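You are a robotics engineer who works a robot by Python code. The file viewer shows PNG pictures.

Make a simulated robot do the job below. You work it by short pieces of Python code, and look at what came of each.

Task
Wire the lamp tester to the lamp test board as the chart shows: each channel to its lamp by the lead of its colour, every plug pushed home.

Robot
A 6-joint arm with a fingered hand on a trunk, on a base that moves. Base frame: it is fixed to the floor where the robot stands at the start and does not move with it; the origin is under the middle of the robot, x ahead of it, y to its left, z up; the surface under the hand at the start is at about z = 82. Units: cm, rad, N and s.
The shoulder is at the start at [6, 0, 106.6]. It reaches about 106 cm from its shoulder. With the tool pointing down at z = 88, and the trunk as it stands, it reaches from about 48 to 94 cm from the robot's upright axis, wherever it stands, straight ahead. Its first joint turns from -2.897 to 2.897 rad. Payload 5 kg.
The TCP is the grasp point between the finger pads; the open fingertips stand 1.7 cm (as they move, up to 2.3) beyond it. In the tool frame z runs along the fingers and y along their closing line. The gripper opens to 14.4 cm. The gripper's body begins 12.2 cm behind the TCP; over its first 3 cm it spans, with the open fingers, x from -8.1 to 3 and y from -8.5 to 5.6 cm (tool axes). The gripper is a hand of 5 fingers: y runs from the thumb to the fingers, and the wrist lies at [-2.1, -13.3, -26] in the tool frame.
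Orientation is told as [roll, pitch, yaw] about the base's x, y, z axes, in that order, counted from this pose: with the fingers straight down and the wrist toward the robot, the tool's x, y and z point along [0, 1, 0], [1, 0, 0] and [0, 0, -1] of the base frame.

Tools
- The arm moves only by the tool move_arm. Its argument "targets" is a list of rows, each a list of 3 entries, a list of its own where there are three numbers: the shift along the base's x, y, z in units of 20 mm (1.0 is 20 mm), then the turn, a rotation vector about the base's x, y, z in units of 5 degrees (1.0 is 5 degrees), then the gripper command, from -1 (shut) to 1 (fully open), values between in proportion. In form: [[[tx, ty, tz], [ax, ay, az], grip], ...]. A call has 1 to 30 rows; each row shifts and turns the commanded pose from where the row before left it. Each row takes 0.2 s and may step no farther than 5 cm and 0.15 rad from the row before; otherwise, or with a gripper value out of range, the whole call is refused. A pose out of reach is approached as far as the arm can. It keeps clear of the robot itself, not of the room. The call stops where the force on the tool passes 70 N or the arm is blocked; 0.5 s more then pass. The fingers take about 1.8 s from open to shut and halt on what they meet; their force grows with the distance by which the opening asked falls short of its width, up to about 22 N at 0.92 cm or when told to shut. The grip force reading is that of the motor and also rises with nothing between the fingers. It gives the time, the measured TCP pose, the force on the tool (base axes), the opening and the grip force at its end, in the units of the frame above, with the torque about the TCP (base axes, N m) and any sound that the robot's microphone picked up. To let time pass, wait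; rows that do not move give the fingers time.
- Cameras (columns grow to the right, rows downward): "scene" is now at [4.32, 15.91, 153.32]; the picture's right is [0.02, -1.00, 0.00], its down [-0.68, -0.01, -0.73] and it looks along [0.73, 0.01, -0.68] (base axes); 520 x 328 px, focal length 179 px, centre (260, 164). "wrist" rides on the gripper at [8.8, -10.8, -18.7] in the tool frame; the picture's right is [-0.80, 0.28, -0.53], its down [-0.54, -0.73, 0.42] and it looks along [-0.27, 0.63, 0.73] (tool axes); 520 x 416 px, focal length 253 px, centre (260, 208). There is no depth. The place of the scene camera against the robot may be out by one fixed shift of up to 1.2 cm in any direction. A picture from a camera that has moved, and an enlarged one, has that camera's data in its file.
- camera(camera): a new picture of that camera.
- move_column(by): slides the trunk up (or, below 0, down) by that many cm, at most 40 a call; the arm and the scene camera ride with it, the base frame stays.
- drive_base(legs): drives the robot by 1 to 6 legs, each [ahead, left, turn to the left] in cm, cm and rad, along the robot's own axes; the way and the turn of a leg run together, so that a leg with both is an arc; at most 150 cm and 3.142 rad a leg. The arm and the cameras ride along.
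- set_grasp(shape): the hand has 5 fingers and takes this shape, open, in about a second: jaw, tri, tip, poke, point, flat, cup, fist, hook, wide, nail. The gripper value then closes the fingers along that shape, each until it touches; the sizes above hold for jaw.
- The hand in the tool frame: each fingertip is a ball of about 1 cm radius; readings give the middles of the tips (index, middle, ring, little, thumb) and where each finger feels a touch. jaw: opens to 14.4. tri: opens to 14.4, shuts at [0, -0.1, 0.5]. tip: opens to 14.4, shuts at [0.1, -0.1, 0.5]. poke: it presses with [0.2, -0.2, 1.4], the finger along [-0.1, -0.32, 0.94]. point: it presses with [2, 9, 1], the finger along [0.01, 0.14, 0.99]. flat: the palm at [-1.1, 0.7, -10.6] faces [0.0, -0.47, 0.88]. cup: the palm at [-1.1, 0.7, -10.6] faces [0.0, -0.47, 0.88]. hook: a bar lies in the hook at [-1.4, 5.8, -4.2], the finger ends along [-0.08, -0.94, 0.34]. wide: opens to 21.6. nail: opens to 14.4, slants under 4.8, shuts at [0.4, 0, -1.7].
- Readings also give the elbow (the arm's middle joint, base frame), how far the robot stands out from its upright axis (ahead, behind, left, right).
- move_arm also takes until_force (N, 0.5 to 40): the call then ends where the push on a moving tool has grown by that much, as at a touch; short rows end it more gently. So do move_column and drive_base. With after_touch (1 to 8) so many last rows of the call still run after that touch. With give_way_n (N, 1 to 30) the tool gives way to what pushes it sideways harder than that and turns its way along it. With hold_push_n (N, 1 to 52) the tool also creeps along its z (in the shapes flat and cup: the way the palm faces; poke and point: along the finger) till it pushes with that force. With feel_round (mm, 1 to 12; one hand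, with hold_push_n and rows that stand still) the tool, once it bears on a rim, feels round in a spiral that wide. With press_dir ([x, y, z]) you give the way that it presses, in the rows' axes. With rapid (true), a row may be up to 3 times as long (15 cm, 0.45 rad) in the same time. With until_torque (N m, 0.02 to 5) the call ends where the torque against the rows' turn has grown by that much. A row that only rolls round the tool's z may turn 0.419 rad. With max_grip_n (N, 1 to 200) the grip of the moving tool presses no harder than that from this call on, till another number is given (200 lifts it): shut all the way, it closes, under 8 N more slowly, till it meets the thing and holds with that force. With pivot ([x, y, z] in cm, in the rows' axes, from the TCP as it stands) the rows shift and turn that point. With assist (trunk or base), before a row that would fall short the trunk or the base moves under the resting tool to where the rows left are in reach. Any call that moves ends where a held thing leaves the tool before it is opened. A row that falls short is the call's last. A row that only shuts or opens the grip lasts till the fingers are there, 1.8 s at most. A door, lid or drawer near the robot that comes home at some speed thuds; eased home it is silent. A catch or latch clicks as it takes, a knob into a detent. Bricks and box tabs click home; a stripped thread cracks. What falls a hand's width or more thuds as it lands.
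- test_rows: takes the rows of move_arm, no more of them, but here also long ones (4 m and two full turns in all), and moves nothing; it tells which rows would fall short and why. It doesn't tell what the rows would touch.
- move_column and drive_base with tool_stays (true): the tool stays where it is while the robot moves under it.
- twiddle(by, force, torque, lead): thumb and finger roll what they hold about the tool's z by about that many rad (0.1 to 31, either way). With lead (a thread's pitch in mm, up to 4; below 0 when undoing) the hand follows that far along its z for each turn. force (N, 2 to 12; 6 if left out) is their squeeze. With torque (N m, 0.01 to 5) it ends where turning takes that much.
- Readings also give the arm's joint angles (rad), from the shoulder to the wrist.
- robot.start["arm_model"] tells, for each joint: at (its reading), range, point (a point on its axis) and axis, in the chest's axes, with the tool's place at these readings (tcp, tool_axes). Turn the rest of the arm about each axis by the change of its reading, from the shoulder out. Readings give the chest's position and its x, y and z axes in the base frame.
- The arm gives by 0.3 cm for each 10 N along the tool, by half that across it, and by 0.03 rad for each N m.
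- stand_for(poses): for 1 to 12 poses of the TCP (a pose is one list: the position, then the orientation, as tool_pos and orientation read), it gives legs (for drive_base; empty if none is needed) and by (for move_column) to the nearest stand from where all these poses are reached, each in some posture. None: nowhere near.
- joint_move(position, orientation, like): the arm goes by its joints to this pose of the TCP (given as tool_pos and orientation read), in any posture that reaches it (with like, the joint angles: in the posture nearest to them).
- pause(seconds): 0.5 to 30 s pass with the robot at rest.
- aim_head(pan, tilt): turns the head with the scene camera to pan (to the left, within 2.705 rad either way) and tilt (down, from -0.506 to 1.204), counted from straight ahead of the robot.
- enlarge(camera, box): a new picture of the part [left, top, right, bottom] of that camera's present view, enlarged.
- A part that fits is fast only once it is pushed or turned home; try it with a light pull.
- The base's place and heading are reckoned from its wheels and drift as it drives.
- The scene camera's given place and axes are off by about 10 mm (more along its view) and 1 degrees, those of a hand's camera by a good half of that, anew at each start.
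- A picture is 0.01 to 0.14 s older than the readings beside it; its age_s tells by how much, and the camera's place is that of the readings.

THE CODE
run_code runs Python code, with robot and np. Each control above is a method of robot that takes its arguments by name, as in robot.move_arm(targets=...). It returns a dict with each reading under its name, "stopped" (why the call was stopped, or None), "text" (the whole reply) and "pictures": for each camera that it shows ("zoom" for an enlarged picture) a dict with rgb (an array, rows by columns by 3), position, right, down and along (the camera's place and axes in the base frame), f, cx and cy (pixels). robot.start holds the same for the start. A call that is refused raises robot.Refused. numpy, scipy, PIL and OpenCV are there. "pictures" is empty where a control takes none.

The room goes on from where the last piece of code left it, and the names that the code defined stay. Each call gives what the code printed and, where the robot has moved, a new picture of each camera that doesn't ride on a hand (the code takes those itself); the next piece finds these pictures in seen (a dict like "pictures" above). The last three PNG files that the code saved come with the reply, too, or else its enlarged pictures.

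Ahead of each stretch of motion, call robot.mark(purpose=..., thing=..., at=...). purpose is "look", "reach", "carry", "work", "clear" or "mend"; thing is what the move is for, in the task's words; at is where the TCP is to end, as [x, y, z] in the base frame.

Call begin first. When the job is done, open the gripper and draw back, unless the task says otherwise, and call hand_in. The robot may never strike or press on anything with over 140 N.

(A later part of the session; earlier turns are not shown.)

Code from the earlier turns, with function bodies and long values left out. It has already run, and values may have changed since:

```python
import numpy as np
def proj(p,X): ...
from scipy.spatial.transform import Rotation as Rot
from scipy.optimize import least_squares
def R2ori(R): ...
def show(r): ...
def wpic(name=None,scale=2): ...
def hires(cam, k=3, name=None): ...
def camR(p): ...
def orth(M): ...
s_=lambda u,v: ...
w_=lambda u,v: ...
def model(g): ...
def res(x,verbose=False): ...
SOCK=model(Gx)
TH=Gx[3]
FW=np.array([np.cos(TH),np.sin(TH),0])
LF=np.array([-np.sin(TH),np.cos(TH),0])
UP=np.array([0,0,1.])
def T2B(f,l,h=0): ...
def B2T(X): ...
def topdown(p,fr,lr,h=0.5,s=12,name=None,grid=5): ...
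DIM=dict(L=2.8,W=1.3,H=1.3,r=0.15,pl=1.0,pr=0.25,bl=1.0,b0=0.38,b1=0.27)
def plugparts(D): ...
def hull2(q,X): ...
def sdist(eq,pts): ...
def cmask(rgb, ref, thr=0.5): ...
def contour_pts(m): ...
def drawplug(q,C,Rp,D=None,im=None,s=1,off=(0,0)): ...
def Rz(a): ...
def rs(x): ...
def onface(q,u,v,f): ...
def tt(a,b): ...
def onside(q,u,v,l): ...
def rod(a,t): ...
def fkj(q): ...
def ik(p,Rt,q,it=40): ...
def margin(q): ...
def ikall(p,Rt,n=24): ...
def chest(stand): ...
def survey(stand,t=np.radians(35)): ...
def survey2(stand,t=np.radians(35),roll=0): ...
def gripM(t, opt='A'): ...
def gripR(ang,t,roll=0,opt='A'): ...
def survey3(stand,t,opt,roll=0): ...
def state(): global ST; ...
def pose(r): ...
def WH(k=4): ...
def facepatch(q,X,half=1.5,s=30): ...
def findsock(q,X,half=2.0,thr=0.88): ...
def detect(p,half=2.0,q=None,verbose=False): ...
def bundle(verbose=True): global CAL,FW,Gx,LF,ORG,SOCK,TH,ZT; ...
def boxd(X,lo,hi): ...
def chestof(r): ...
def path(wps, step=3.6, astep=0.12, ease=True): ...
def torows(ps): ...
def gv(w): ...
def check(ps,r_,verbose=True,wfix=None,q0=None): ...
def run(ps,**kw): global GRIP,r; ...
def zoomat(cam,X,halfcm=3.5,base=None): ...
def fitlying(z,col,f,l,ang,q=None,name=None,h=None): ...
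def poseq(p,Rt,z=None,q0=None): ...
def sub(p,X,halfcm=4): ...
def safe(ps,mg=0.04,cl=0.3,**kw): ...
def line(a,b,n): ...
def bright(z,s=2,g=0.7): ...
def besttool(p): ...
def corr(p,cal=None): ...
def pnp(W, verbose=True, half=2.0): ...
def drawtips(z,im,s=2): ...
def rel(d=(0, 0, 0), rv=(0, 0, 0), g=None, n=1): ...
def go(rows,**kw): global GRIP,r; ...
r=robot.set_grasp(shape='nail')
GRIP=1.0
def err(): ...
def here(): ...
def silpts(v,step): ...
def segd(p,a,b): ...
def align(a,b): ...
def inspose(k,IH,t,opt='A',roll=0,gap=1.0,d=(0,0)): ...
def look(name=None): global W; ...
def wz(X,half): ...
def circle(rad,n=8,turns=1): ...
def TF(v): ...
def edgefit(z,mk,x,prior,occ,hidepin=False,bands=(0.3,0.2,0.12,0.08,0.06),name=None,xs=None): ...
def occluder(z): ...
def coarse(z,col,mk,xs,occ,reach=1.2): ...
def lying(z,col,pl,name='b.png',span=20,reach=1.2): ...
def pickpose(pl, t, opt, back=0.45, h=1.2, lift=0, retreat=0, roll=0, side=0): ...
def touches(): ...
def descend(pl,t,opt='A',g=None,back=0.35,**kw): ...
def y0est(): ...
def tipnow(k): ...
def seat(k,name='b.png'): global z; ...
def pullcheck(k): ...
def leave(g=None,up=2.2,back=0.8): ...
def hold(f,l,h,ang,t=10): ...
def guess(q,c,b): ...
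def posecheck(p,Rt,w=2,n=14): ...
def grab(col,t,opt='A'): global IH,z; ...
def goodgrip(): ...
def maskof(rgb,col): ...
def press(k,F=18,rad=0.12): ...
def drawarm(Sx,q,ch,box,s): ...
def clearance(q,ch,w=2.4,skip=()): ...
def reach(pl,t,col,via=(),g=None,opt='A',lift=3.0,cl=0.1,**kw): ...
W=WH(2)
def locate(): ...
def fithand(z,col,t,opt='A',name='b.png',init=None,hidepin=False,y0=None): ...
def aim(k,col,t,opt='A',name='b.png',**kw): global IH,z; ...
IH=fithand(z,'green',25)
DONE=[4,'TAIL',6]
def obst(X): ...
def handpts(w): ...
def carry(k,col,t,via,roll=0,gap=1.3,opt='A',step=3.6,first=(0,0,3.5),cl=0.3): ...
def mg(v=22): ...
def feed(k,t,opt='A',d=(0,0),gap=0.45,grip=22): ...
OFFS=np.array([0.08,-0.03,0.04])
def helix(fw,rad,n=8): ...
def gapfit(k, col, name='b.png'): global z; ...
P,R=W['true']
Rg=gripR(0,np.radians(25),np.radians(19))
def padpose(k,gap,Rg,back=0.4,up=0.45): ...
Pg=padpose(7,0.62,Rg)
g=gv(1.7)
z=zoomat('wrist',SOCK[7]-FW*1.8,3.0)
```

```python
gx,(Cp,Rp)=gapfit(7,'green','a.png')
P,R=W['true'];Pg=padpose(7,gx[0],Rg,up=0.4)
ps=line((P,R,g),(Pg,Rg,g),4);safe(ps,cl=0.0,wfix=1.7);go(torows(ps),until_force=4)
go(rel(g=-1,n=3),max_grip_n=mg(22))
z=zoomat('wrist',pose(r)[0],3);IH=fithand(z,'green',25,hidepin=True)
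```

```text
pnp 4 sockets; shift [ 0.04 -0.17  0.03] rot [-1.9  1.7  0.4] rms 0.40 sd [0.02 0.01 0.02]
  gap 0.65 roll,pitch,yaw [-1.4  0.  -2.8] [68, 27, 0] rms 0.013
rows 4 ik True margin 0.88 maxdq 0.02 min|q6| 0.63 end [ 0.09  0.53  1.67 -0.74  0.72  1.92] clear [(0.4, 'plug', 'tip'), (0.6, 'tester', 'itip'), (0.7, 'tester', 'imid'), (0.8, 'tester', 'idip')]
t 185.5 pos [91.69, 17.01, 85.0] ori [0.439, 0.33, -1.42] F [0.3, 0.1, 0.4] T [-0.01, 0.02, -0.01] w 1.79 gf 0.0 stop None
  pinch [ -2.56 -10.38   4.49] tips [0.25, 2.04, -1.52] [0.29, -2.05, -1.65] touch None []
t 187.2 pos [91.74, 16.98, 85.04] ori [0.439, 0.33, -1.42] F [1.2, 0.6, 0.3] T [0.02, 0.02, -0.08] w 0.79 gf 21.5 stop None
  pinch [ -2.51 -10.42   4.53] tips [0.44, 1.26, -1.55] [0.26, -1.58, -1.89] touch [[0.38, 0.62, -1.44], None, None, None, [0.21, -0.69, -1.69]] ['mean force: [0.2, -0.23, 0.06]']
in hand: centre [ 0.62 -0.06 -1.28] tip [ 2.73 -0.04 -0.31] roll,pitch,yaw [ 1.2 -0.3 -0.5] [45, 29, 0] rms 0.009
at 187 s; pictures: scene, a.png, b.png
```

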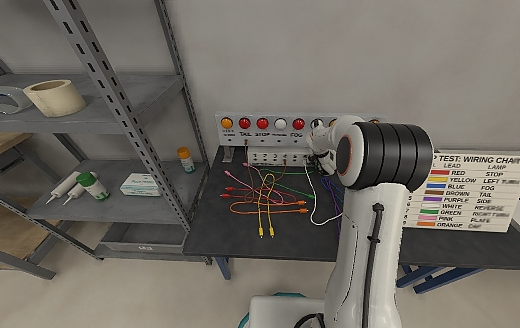

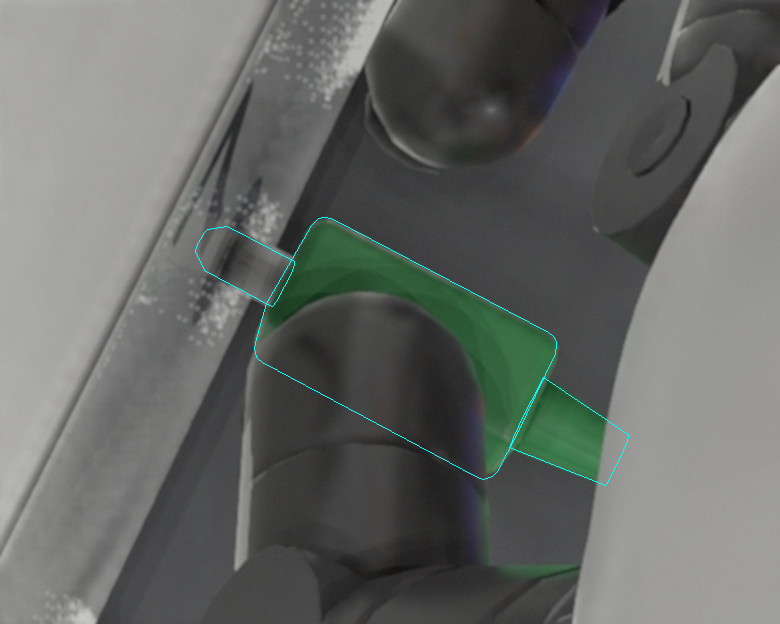

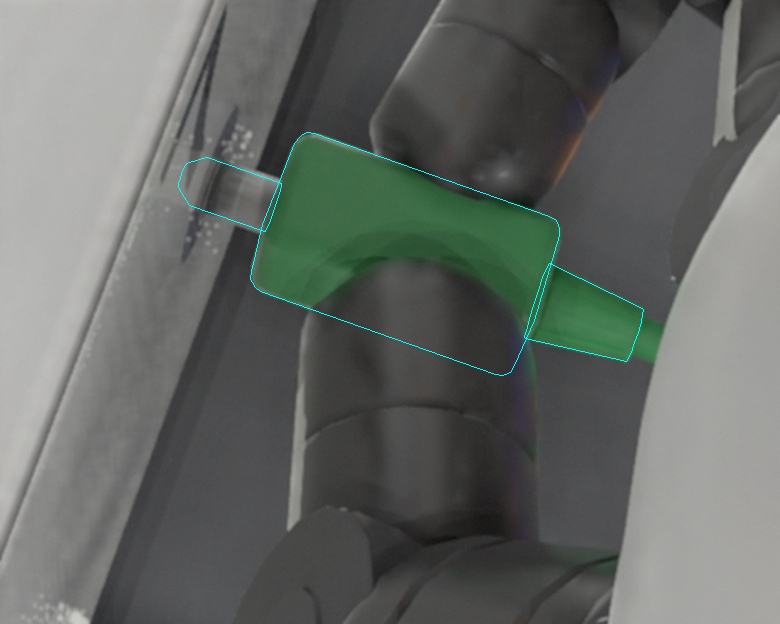

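```python
robot.mark(purpose='work',thing='plug of the green lead into channel 7',at=(pose(r)[0]+FW*0.65).tolist())
def press(k,F=18,rad=0.12):
    go(rel(n=2)+circle(rad,8,1)+rel(n=1),hold_push_n=F,press_dir=FW.tolist())
    snap='snap' in r['text'];print('  tip at',tipnow(k)+OFFS,'F',TF(r['contact_force']),'SNAP' if snap else 'no snap');return snap
s=press(7)
if s: pullcheck(7);DONE.append(7)
gx,_=gapfit(7,'green')
```

```text
t 190.1 pos [92.34, 16.98, 85.09] ori [0.439, 0.333, -1.428] F [-17.4, -4.0, -0.3] T [0.08, -0.22, -0.18] w 0.83 gf 20.8 stop None
  pinch [ -1.92 -10.51   4.58] tips [0.42, 1.39, -1.53] [-0.02, -1.37, -1.93] touch [[0.44, 0.67, -1.5], None, None, None, [-0.03, -0.6, -1.67]] []
  tip at [ 0.85 -0.08  0.09] F [-17.8  -1.4  -0.3] no snap
pnp 2 sockets; shift [ 0.14 -0.11  0.11] rot [-0.2  0.1  0.7] rms 0.12 sd [0.02 0.02 0.03]
  gap 0.42 roll,pitch,yaw [1.9 1.  1.5] [41, 7, 0] rms 0.017
at 190 s; pictures: scene, b.png
```

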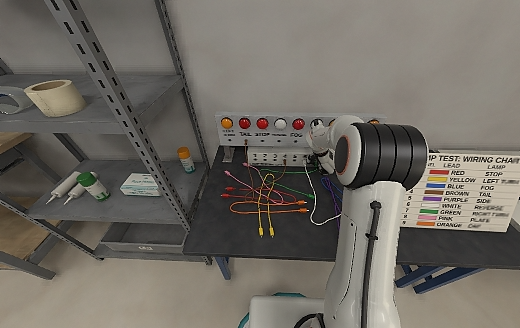

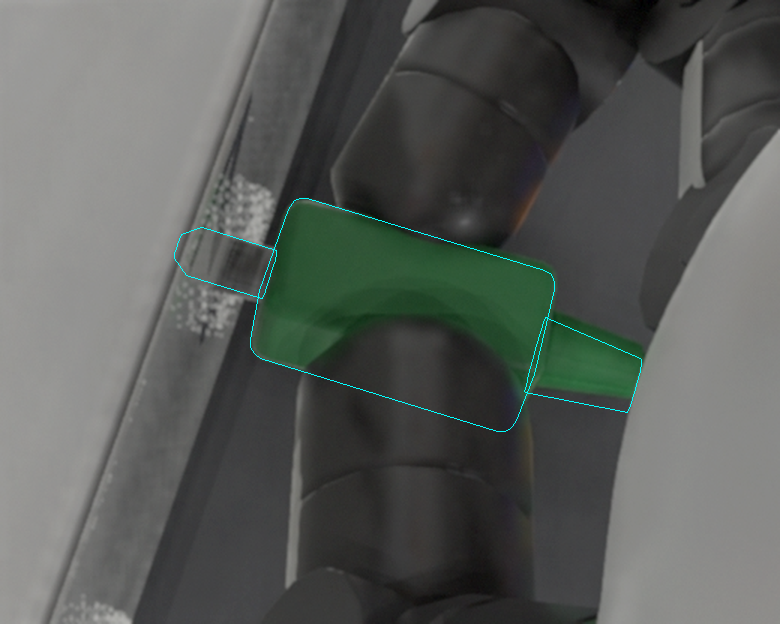

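```python
def press(k,F=18,rad=0.12,d=(0,0)):
    go(rel((0,*d))+circle(rad,8,1)+rel(n=2),hold_push_n=F,press_dir=FW.tolist())
    snap='snap' in r['text'];print('  tip at',tipnow(k)+OFFS,'F',TF(r['contact_force']),'SNAP' if snap else 'no snap');return snap
s=press(7,19,d=(0.15,-0.04))
if s: pullcheck(7);DONE.append(7)
gx,_=gapfit(7,'green')
```

```text
t 192.8 pos [92.65, 17.23, 85.01] ori [0.439, 0.331, -1.429] F [-17.9, -5.2, 2.9] T [0.06, -0.17, -0.23] w 0.88 gf 20.7 stop None
  pinch [ -1.58 -10.3    4.5 ] tips [0.42, 1.39, -1.53] [-0.02, -1.37, -1.93] touch [[0.38, 0.77, -1.4], None, None, None, [-0.2, -0.55, -1.67]] ['mean force: [-17.87, -4.47, 2.08]', 'heard: snap']
  tip at [1.19 0.12 0.01] F [-18.47  -2.51   2.9 ] SNAP
t 194.2 pos [92.43, 17.28, 85.22] ori [0.442, 0.332, -1.419] F [4.1, -0.2, -0.6] T [0.01, 0.13, -0.01] w 0.75 gf 21.1 stop None
  pinch [ -1.79 -10.22   4.71] tips [0.4, 1.33, -1.65] [0.3, -1.45, -1.85] touch [[0.49, 0.75, -1.48], None, None, None, [0.29, -0.61, -1.61]] ['mean force: [1.91, -2.23, 0.48]']
  pull [ 4.03 -0.8  -0.6 ] moved [-0.21  0.08  0.21]
pnp 3 sockets; shift [ 0.05 -0.16 -0.08] rot [-5.   3.1 -1.1] rms 1.11 sd [0.02 0.02 0.03]
  gap 0.07 roll,pitch,yaw [-0.4  0.1 -3.6] [44, 31, 0] rms 0.011
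at 194 s; pictures: scene, b.png
```

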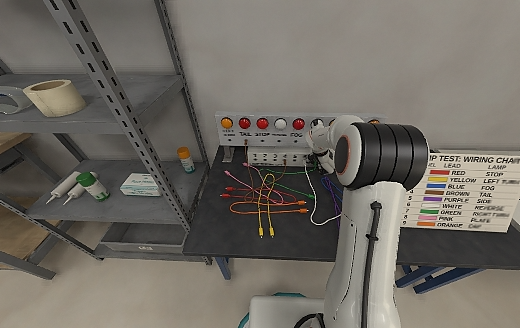

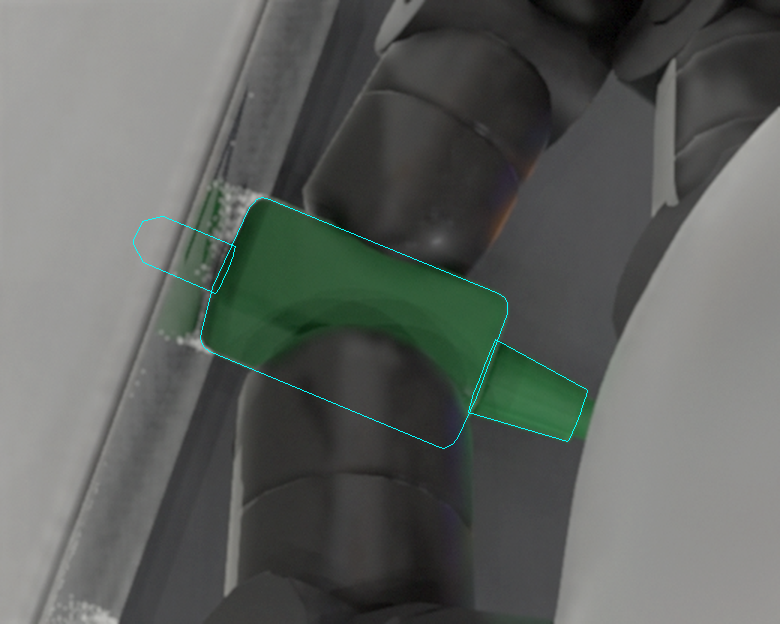

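```python
def leave(g=None,up=2.2,back=1.5):
    P,R=pose(r);g=gv(1.8) if g is None else g;u=R@gripM(np.radians(25)).T@[0,0,1]
    return [(P,R,-1),(P,R,g),(P,R,g)],[(P,R,g),(P+u*up-FW*back,R,g)]
def vp(v,t=25,g=None,opt='A'): return (T2B(*v[:3]),gripR(np.radians(v[3]),np.radians(v[4] if len(v)>4 else t),np.radians(v[5] if len(v)>5 else 0),opt),gv(1.9) if g is None else g)
def away(via,col,cl=0.0):
    pre,wp=leave();ps=pre+path(wp+[vp(v) for v in via])[1:];safe(ps,cl=cl,wfix=1.8)
    robot.mark(purpose='reach',thing='plug of the %s lead'%col,at=ps[-1][0].tolist());run(ps)
away([(-12,-9,9,-25,25,8),(-20,-1,9,-65,25,3)],'green')
look('a.png');topdown(W,(-42,2),(-35,15),s=20,name='b.png')
S=hires('scene',6);topdown(S,(-48,12),(-45,45),name='c.png')
```

```text
rows 14 ik True margin 0.41 maxdq 0.14 min|q6| 0.72 end [-0.27  0.55  1.55 -1.09  1.99  2.59] clear [(0.1, 'plug', 'itip'), (0.4, 'plug', 'tip'), (0.5, 'plug', 'ttip'), (0.6, 'plug', 'tmid')]
t 199.6 pos [72.5, 23.25, 91.06] ori [0.437, 0.048, -2.56] F [-0.8, -0.1, -0.9] T [0.01, -0.03, 0.0] w 1.93 gf 0.1 stop None
  table frame [-20.27  -0.88   8.93] miss [-0.29  0.07 -0.07] [-3.  3. -2.] q [-0.265, 0.546, 0.0, 1.553, -1.094, 1.99, 2.592]
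pnp: only 0 sockets
at 200 s; pictures: scene, a.png, b.png, c.png
```

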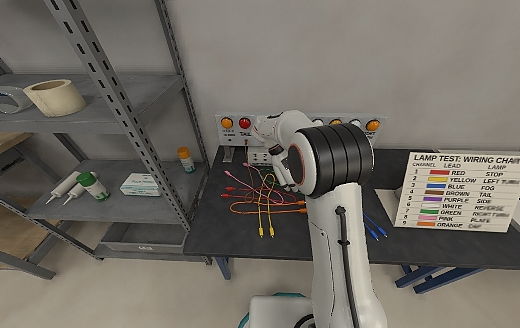

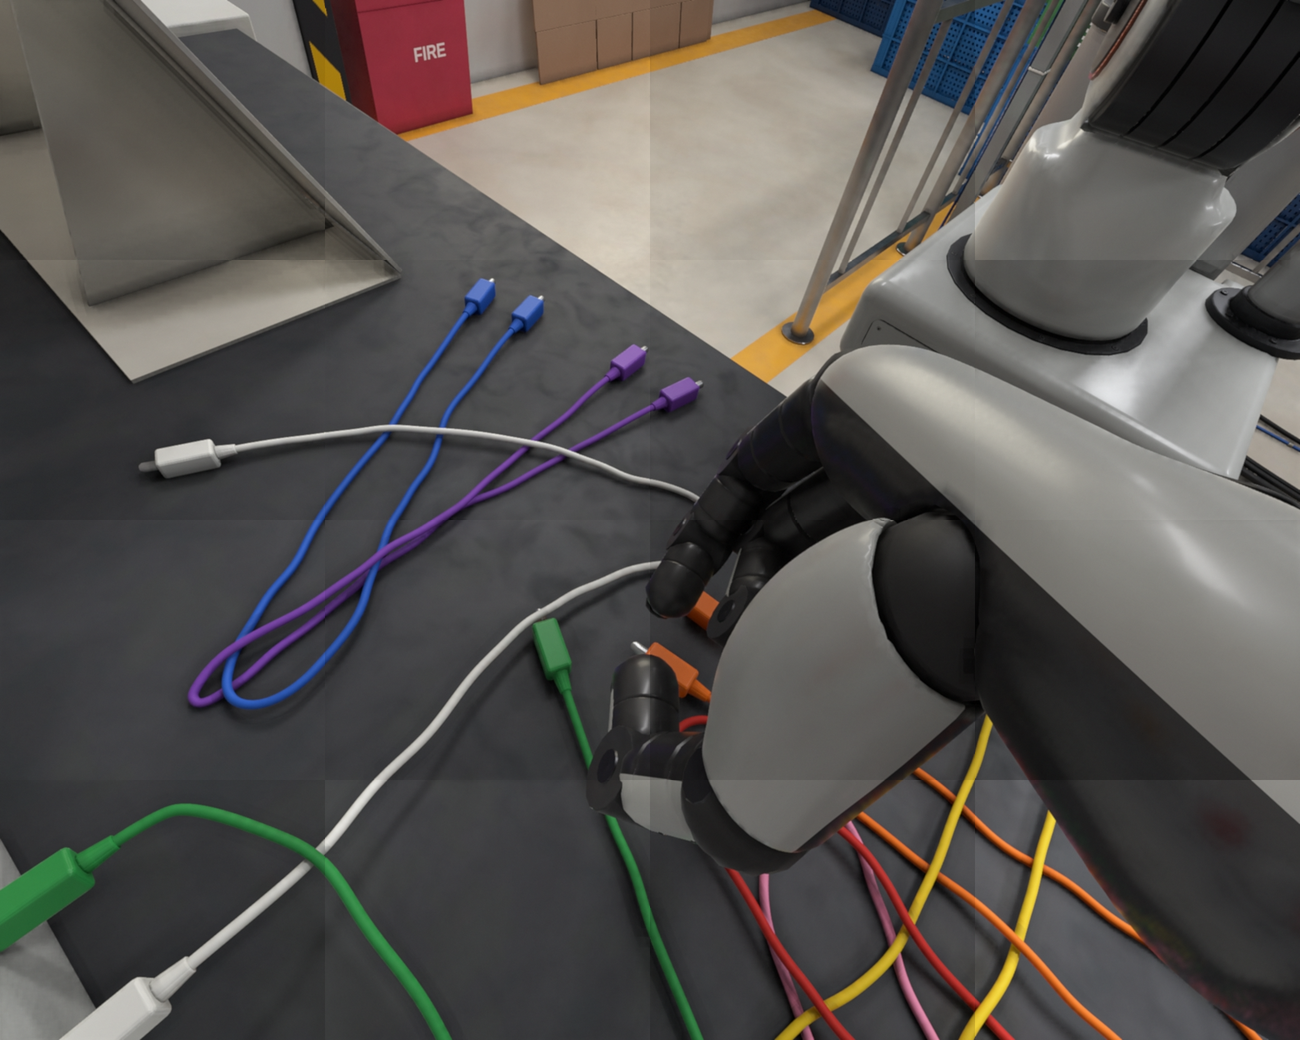

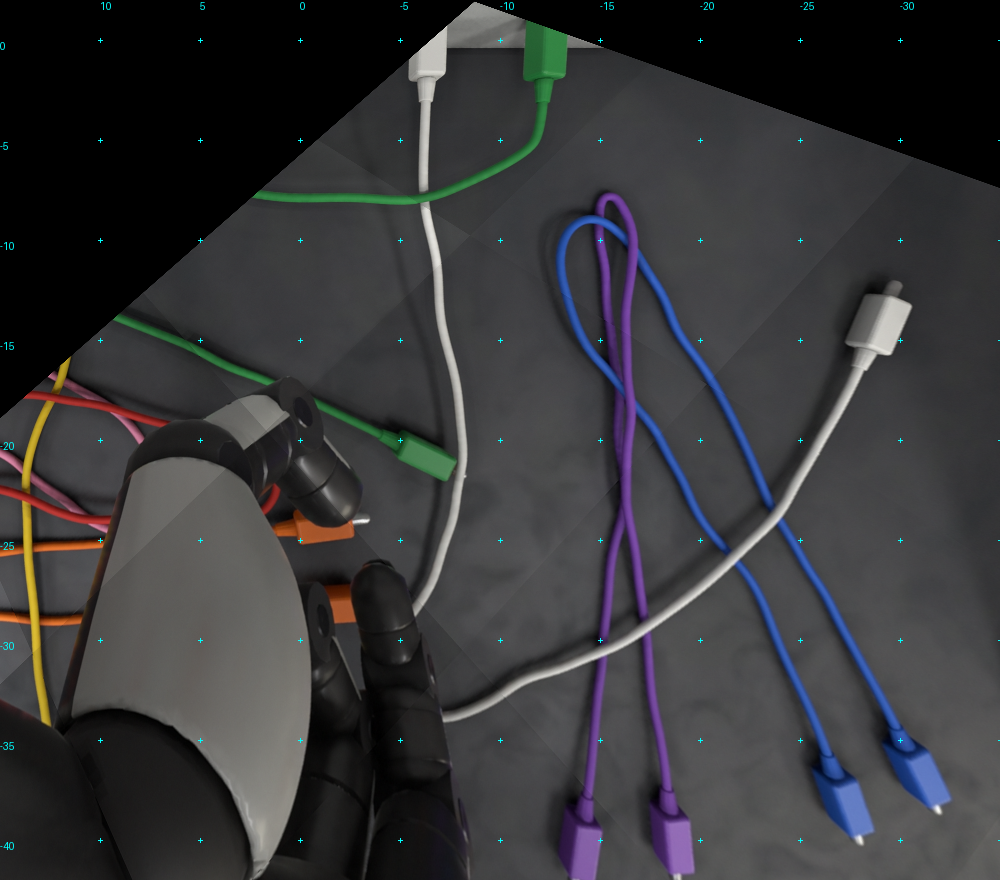

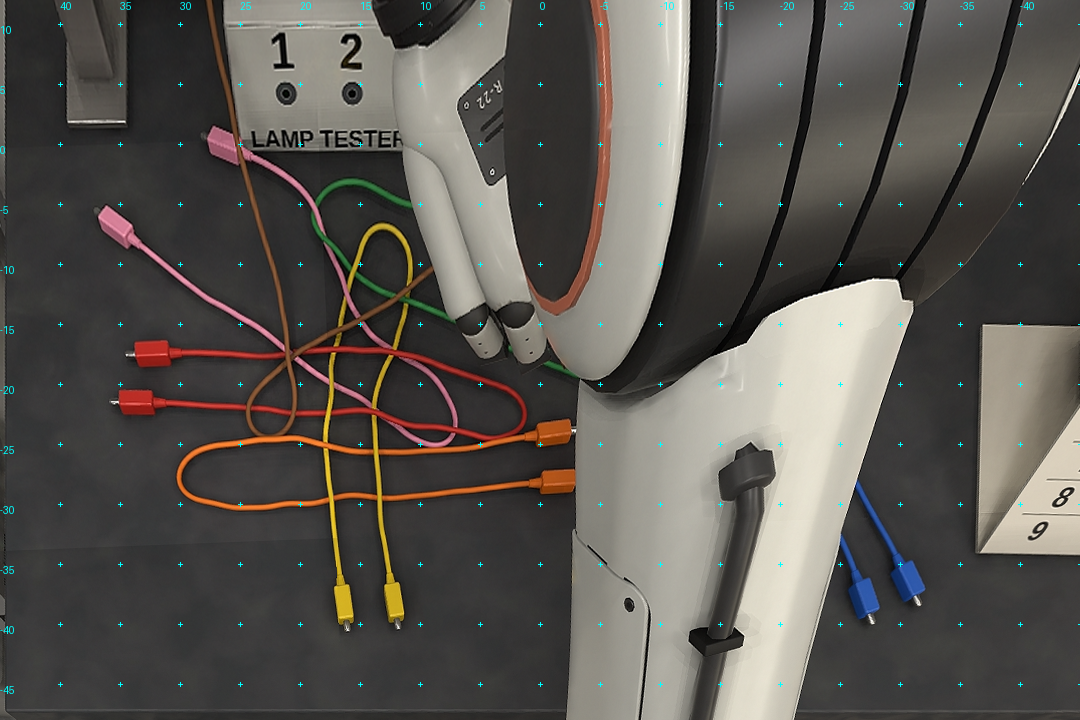

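```python
g1=lying(wz(T2B(-20.7,-6.3,.6),3.5),'green',(-20.7,-6.3,-115),'a.png')
for a,ro in ((-105,3),(-108,3),(-100,3)): print(a,ro);posecheck(*pickpose((g1[0],g1[1],a),25,'A',roll=ro))
```

```text
green lies at [-20.7   -6.11] angle -116.0 [112, 25, 20] rms 0.011
-105 3
    [-0.04  0.86  1.28 -0.87  2.11  2.93] margin 0.07 [(2.4, 'lamp', 'wrist'), (3.4, 'table', 'ipip'), (4.1, 'table', 'tmcp')]
    [-0.04  0.86  1.28 -2.57 -2.11  1.23] margin 0.29 [(2.4, 'lamp', 'wrist'), (3.4, 'table', 'ipip'), (4.1, 'table', 'tmcp')]
-108 3
    [-0.03  0.87  1.26 -0.86  2.13  2.95] margin 0.05 [(1.7, 'lamp', 'wrist'), (3.4, 'table', 'ipip'), (4.1, 'table', 'tmcp')]
    [-0.03  0.87  1.26 -2.53 -2.13  1.27] margin 0.33 [(1.7, 'lamp', 'wrist'), (3.4, 'table', 'ipip'), (4.1, 'table', 'tmcp')]
-100 3
    [-0.06  0.84  1.32 -0.89  2.07  2.9 ] margin 0.10 [(3.4, 'lamp', 'wrist'), (3.4, 'table', 'ipip'), (4.1, 'table', 'tmcp')]
    [-0.06  0.84  1.32 -2.64 -2.07  1.15] margin 0.23 [(3.4, 'lamp', 'wrist'), (3.4, 'table', 'ipip'), (4.1, 'table', 'tmcp')]
at 200 s; pictures: a.png
```

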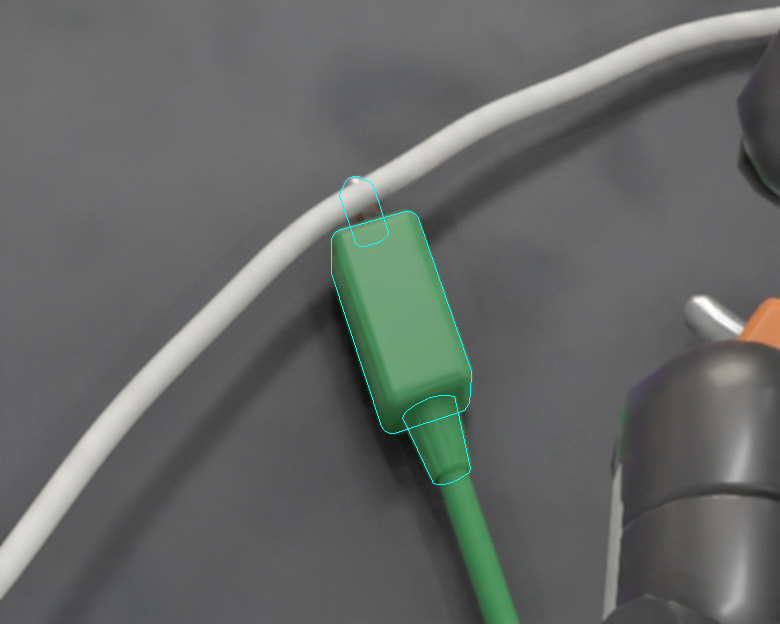

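```python
pl=(g1[0],g1[1],-107)
robot.mark(purpose='reach',thing='second plug of the green lead',at=pickpose(pl,25,'A')[0].tolist())
r=robot.move_column(by=-4);show(r)
H1=(*pickpose(pl,25,'A',roll=3,lift=1.9,retreat=0.8),gv(2.0))
ps=path([(*pose(r),GRIP),H1]);safe(ps,wfix=2);run(ps)
W=WH(2);g1=lying(wz(T2B(g1[0],g1[1],1),4),'green',g1,'a.png');pl=(g1[0],g1[1],-107)
descend(pl,25,g=gv(2.0),roll=3,back=0.45)
z=zoomat('wrist',pose(r)[0],4);bright(z,1.5).save('b.png')
```

```text
t 200.7 pos [72.64, 23.12, 87.19] ori [0.436, 0.048, -2.559] F [0.1, 0.5, -0.1] T [-0.04, -0.02, 0.02] w 1.93 gf 0.0 stop None
rows 8 ik True margin 0.17 maxdq 0.05 min|q6| 1.99 end [-0.05  0.8   1.23 -0.96  2.29  2.83] clear [(2.0, 'lamp', 'wrist'), (2.9, 'table', 'idip'), (3.5, 'table', 'rpip'), (3.7, 'table', 'lpip')]
t 202.8 pos [72.94, 19.11, 83.27] ori [0.436, 0.056, 2.99] F [0.1, 0.4, -0.5] T [-0.03, -0.04, -0.02] w 1.98 gf 0.0 stop None
  table frame [-20.44  -5.04   1.14] miss [-0.08  0.21 -0.27] [-0. -4. -2.] q [-0.047, 0.794, 0.0, 1.239, -0.951, 2.279, 2.847]
green lies at [-20.62  -6.12] angle -115.3 [84, 0, 29] rms 0.020
rows 10 ik True margin 0.12 maxdq 0.01 min|q6| 2.21 end [-0.04  0.82  1.25 -0.92  2.21  2.88] clear [(0.4, 'table', 'idip'), (1.1, 'table', 'rpip'), (1.3, 'table', 'lpip'), (1.3, 'table', 'rdip')]
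t 205.3 pos [72.99, 17.98, 81.55] ori [0.437, 0.056, 2.998] F [-0.1, -0.1, 0.9] T [-0.01, 0.02, 0.01] w 1.98 gf 0.0 stop stopped in row 10: the force on the tool changed by as much as was asked; the commanded pose now lies on the row's line, as far along as the tool got
  table frame [-20.56  -6.17  -0.58] miss [ 0.01 -0.14  0.46] [-1. -4.  6.] q [-0.035, 0.81, 0.0, 1.258, -0.925, 2.217, 2.871]
  pinch [-20.5   -5.82   1.11] touches [] [0.34, 2.05, -1.6] [0.31, -2.07, -1.83]
at 205 s; pictures: scene, a.png, b.png
```

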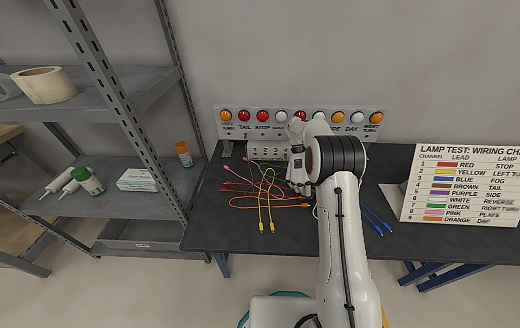

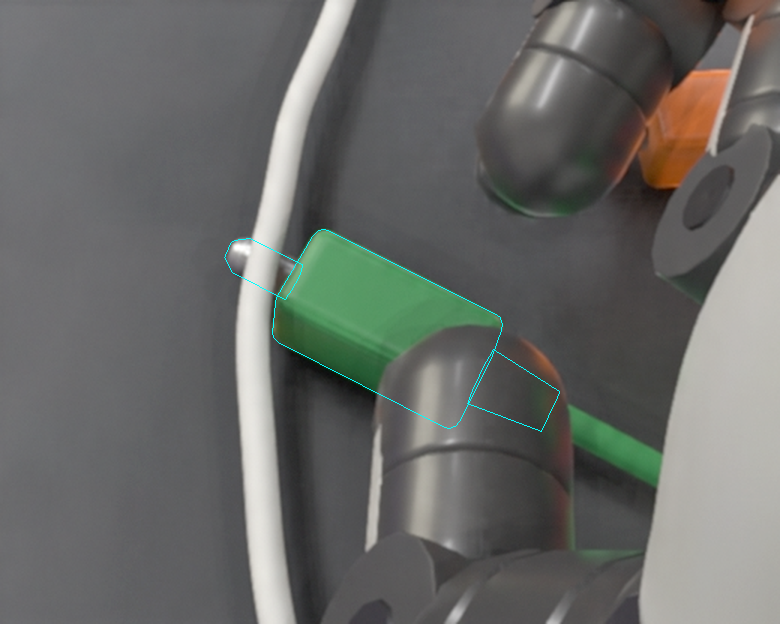

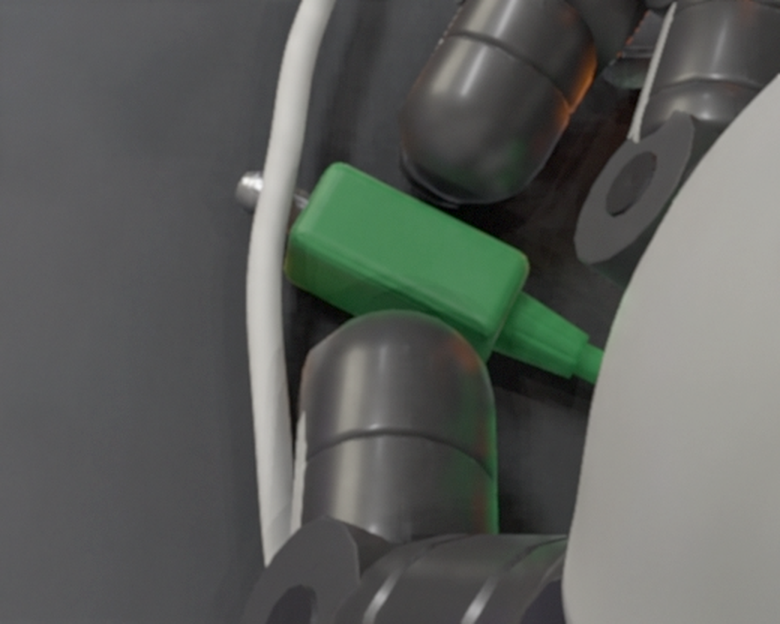

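```python
def grab(col,t,opt='A'):
    global IH,z
    go(rel(g=-1,n=3),max_grip_n=mg(22));print('  touches',touches())
    z=zoomat('wrist',pose(r)[0],3);IH=fithand(z,col,t,opt)
def goodgrip():
    tc=r.get('touch') or [None]*5
    return tc[0] is not None and tc[4] is not None and 0.5<r['gripper_width']<1.4 and abs(IH['x'][4])<0.2 and abs(IH['x'][5])<0.2 and IH['rms']<0.025
grab('green',25);assert goodgrip()
e=carry('RIGHT','green',25,[(-20,-5,7,-90),(-15,-16,15,-45),(-8,-30,17,-8)],roll=0,gap=2.5,first=(0.2,1.3,0.9))
```

```text
t 207.0 pos [72.99, 17.99, 81.55] ori [0.438, 0.055, 2.998] F [0.4, 0.6, 0.3] T [-0.02, -0.02, -0.01] w 0.74 gf 22.0 stop None
  pinch [-20.5   -5.81   1.11] tips [0.73, 1.26, -1.58] [0.16, -1.41, -1.79] touch [[0.34, 0.6, -1.21], None, None, None, [0.27, -0.76, -1.45]] ['mean force: [0.19, 0.07, 0.27]']
  touches [(0, array([-21.14,  -5.77,   0.63])), (4, array([-19.8 ,  -6.  ,   0.89]))]
in hand: centre [ 0.46 -0.04 -0.94] tip [ 2.53 -0.3   0.07] roll,pitch,yaw [1.6 1.2 6.4] [48, 26, 26] rms 0.020
rows 19 ik True margin 0.13 maxdq 0.16 min|q6| 0.94 end [ 0.32  0.59  1.32 -1.04  0.96  1.7 ] clear [(0.9, 'table', 'idip'), (1.5, 'table', 'rpip'), (1.7, 'table', 'lpip'), (1.7, 'table', 'rdip')]
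  at home: closed [(0.7, 'board', 'tip'), (0.8, 'board', 'tmid')] open [(0.6, 'board', 'tip'), (0.7, 'board', 'tmid')] margin 1.12
t 212.0 pos [97.57, -6.78, 94.3] ori [0.453, -0.001, -1.543] F [-1.2, 0.6, -0.1] T [-0.02, -0.04, -0.04] w 0.74 gf 22.2 stop None
  table frame [  0.11 -34.27  12.17] miss [-0.08  0.16  0.22] [-2.  3. -8.] q [0.319, 0.593, 0.0, 1.319, -1.049, 0.972, 1.705]
  touch [[0.39, 0.65, -1.25], None, None, None, [0.3, -0.62, -1.56]]
pnp: only 1 sockets
in hand: centre [ 0.44  0.01 -0.82] tip [ 2.52 -0.28  0.17] roll,pitch,yaw [-2.7  0.   7. ] [48, 25, 23] rms 0.014
pin tip from socket (f,l,h) [-2.49  0.1   0.15] axis yaw 0.4 pitch 0.7
at 212 s; pictures: scene, a.png, b.png
```

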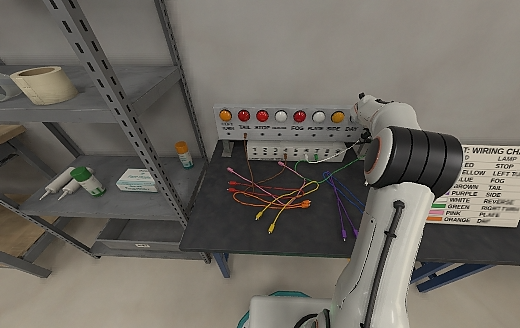

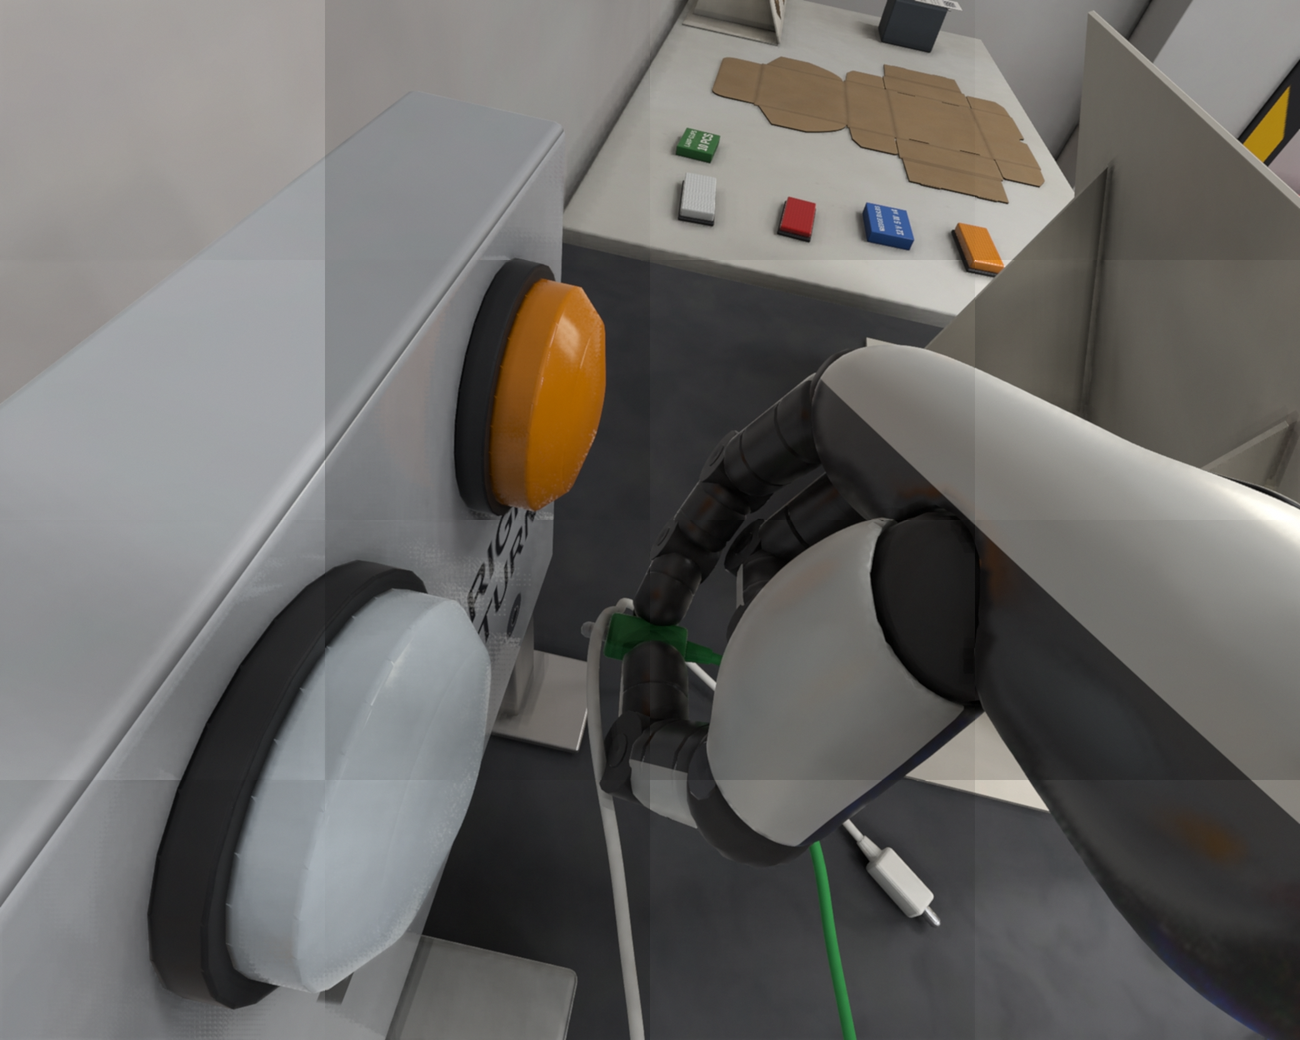

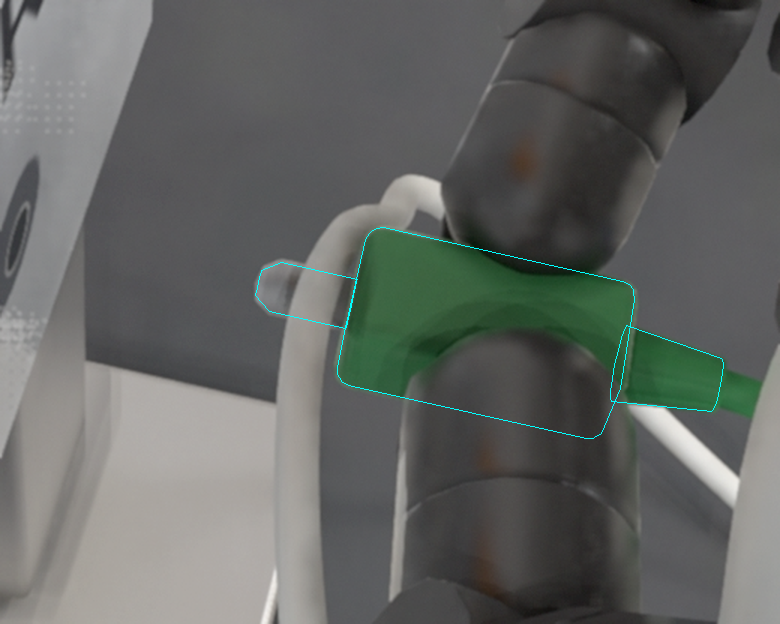

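```python
print('white plug now',guess(corr(W),(900*1.6,882*1.6),(862*1.6,838*1.6)))
robot.mark(purpose='mend',thing='white cord caught on the green plug',at=T2B(-7,-29,9).tolist())
P,R=pose(r)
ps=path([(P,R,-1),vp((-4,-32,11,15,10),g=-1),vp((-7,-29,7.5,45,-25),g=-1)],step=3);safe(ps,wfix=0.8)
run(ps+[ps[-1]]*2);wpic('a.png')
z=zoomat('wrist',pose(r)[0],4);bright(z,1.5).save('b.png')
```

```text
white plug now (np.float64(-14.540907517085243), np.float64(-31.55450102874432), np.float64(138.1314110802225))
rows 12 ik True margin 1.18 maxdq 0.15 min|q6| 0.94 end [ 0.21  0.61  1.36 -1.15  1.13  0.56] clear [(2.2, 'lamp', 'pb'), (3.1, 'lamp', 'cam'), (3.8, 'board', 'imcp'), (3.9, 'lamp', 'imcp')]
t 215.3 pos [89.87, -2.67, 89.37] ori [-0.433, 0.009, -0.631] F [0.2, -0.1, 0.0] T [-0.03, -0.02, 0.0] w 0.74 gf 22.4 stop None
  table frame [ -6.9  -29.08   7.24] miss [ 0.11 -0.06 -0.26] [8. 5. 7.] q [0.222, 0.613, 0.0, 1.354, -1.136, 1.115, 0.541]
at 215 s; pictures: scene, a.png, b.png
```

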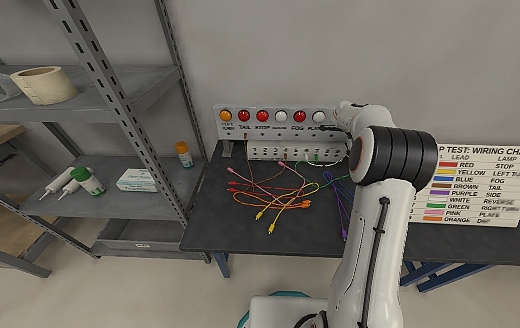

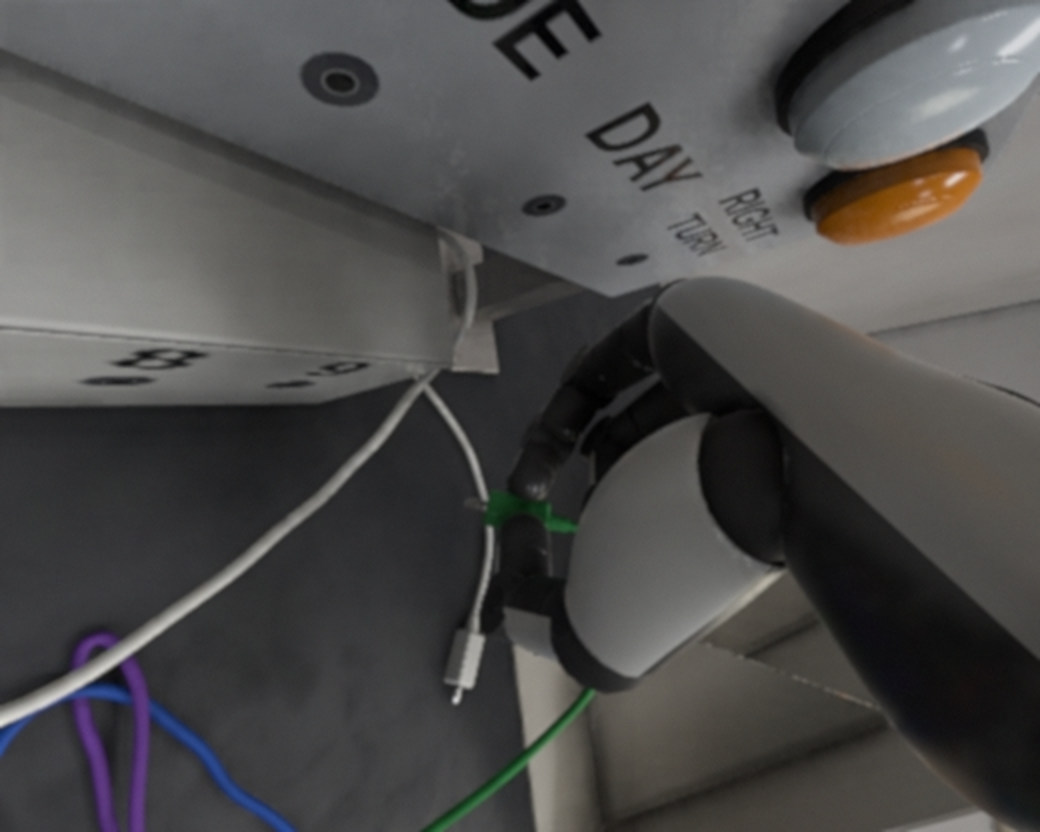

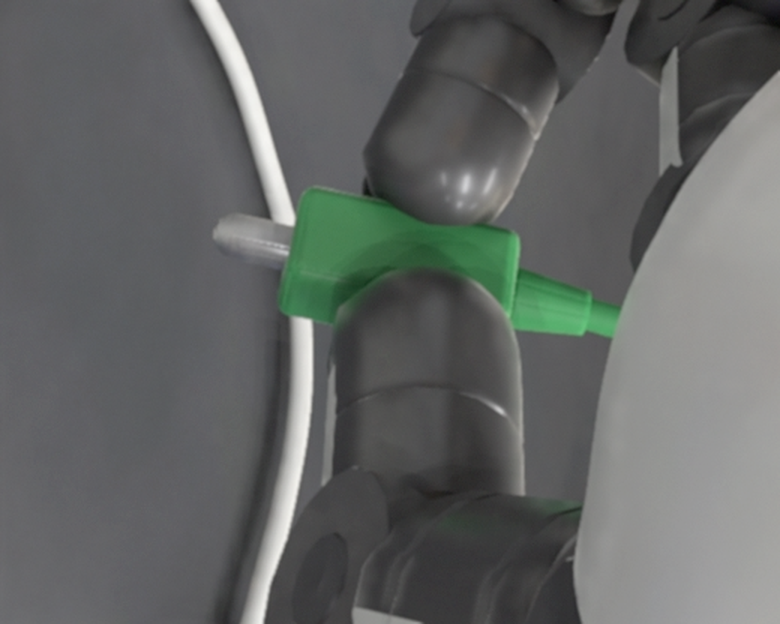

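```python
P,R=pose(r);A=inspose('RIGHT',IH,25,gap=2.2)
ps=path([(P,R,-1),vp((-5,-32,11.5,15,8),g=-1),(A[0]-FW*1.2,A[1],-1),(*A,-1)],step=3);safe(ps,wfix=0.8)
robot.mark(purpose='carry',thing='plug of the green lead to the RIGHT TURN lamp',at=(A[0]+FW*3.1).tolist())
run(ps)
def pnp(W,verbose=True,half=2.0):
    W.pop('true',None);P,R=besttool(W);o=detect(W,half)
    if len(o)<1:
        if verbose: print('pnp: no sockets')
        return P,R
    X=np.array([SOCK[k] for k in o]);uv=np.array(list(o.values()));sg=0.5*W['f']/1010
    def mk(x): return P+x[:3],Rot.from_rotvec(x[3:]).as_matrix()@R
    o3=FW*OFFS[0]+LF*OFFS[1]+UP*OFFS[2]
    def f(x): return np.r_[((proj(corr(dict(W,true=mk(x))),X)-uv)/sg).ravel(),(x[:3]-o3)/0.09,x[3:]/0.0015]
    so=least_squares(f,np.zeros(6),x_scale=[1,1,1,.02,.02,.02],loss='soft_l1',f_scale=2);W['true']=mk(so.x)
    if verbose: print('pnp',list(o),'shift',TF(so.x[:3]),'rot',(so.x[3:]*1000).round(1),'rms %.2f'%np.std(so.fun[:-6]))
    return W['true']
look('a.png');e=aim('RIGHT','green',25)
```

```text
rows 12 ik True margin 1.17 maxdq 0.16 min|q6| 0.96 end [ 0.32  0.61  1.28 -1.04  1.    1.68] clear [(2.2, 'lamp', 'pb'), (3.1, 'lamp', 'cam'), (3.7, 'board', 'imcp'), (3.8, 'board', 'tip')]
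t 218.2 pos [97.77, -6.86, 94.12] ori [0.435, 0.0, -1.548] F [-0.6, 0.4, -1.6] T [0.01, 0.01, -0.02] w 0.75 gf 21.9 stop None
  table frame [  0.3  -34.38  11.99] miss [-0.12 -0.   -0.09] [-0.  5. -2.] q [0.319, 0.613, 0.0, 1.283, -1.04, 1.009, 1.667]
pnp ['RIGHT'] shift [-0.04 -0.13  0.07] rot [ 0.  -0.1 -0.1] rms 0.12
in hand: centre [ 0.47 -0.02 -0.84] tip [ 2.55 -0.3   0.14] roll,pitch,yaw [-3.4 -0.   7. ] [50, 25, 35] rms 0.016
pin tip from socket (f,l,h) [-2.3  -0.16  0.04] axis yaw -0.1 pitch -0.2
at 218 s; pictures: scene, a.png, b.png
```

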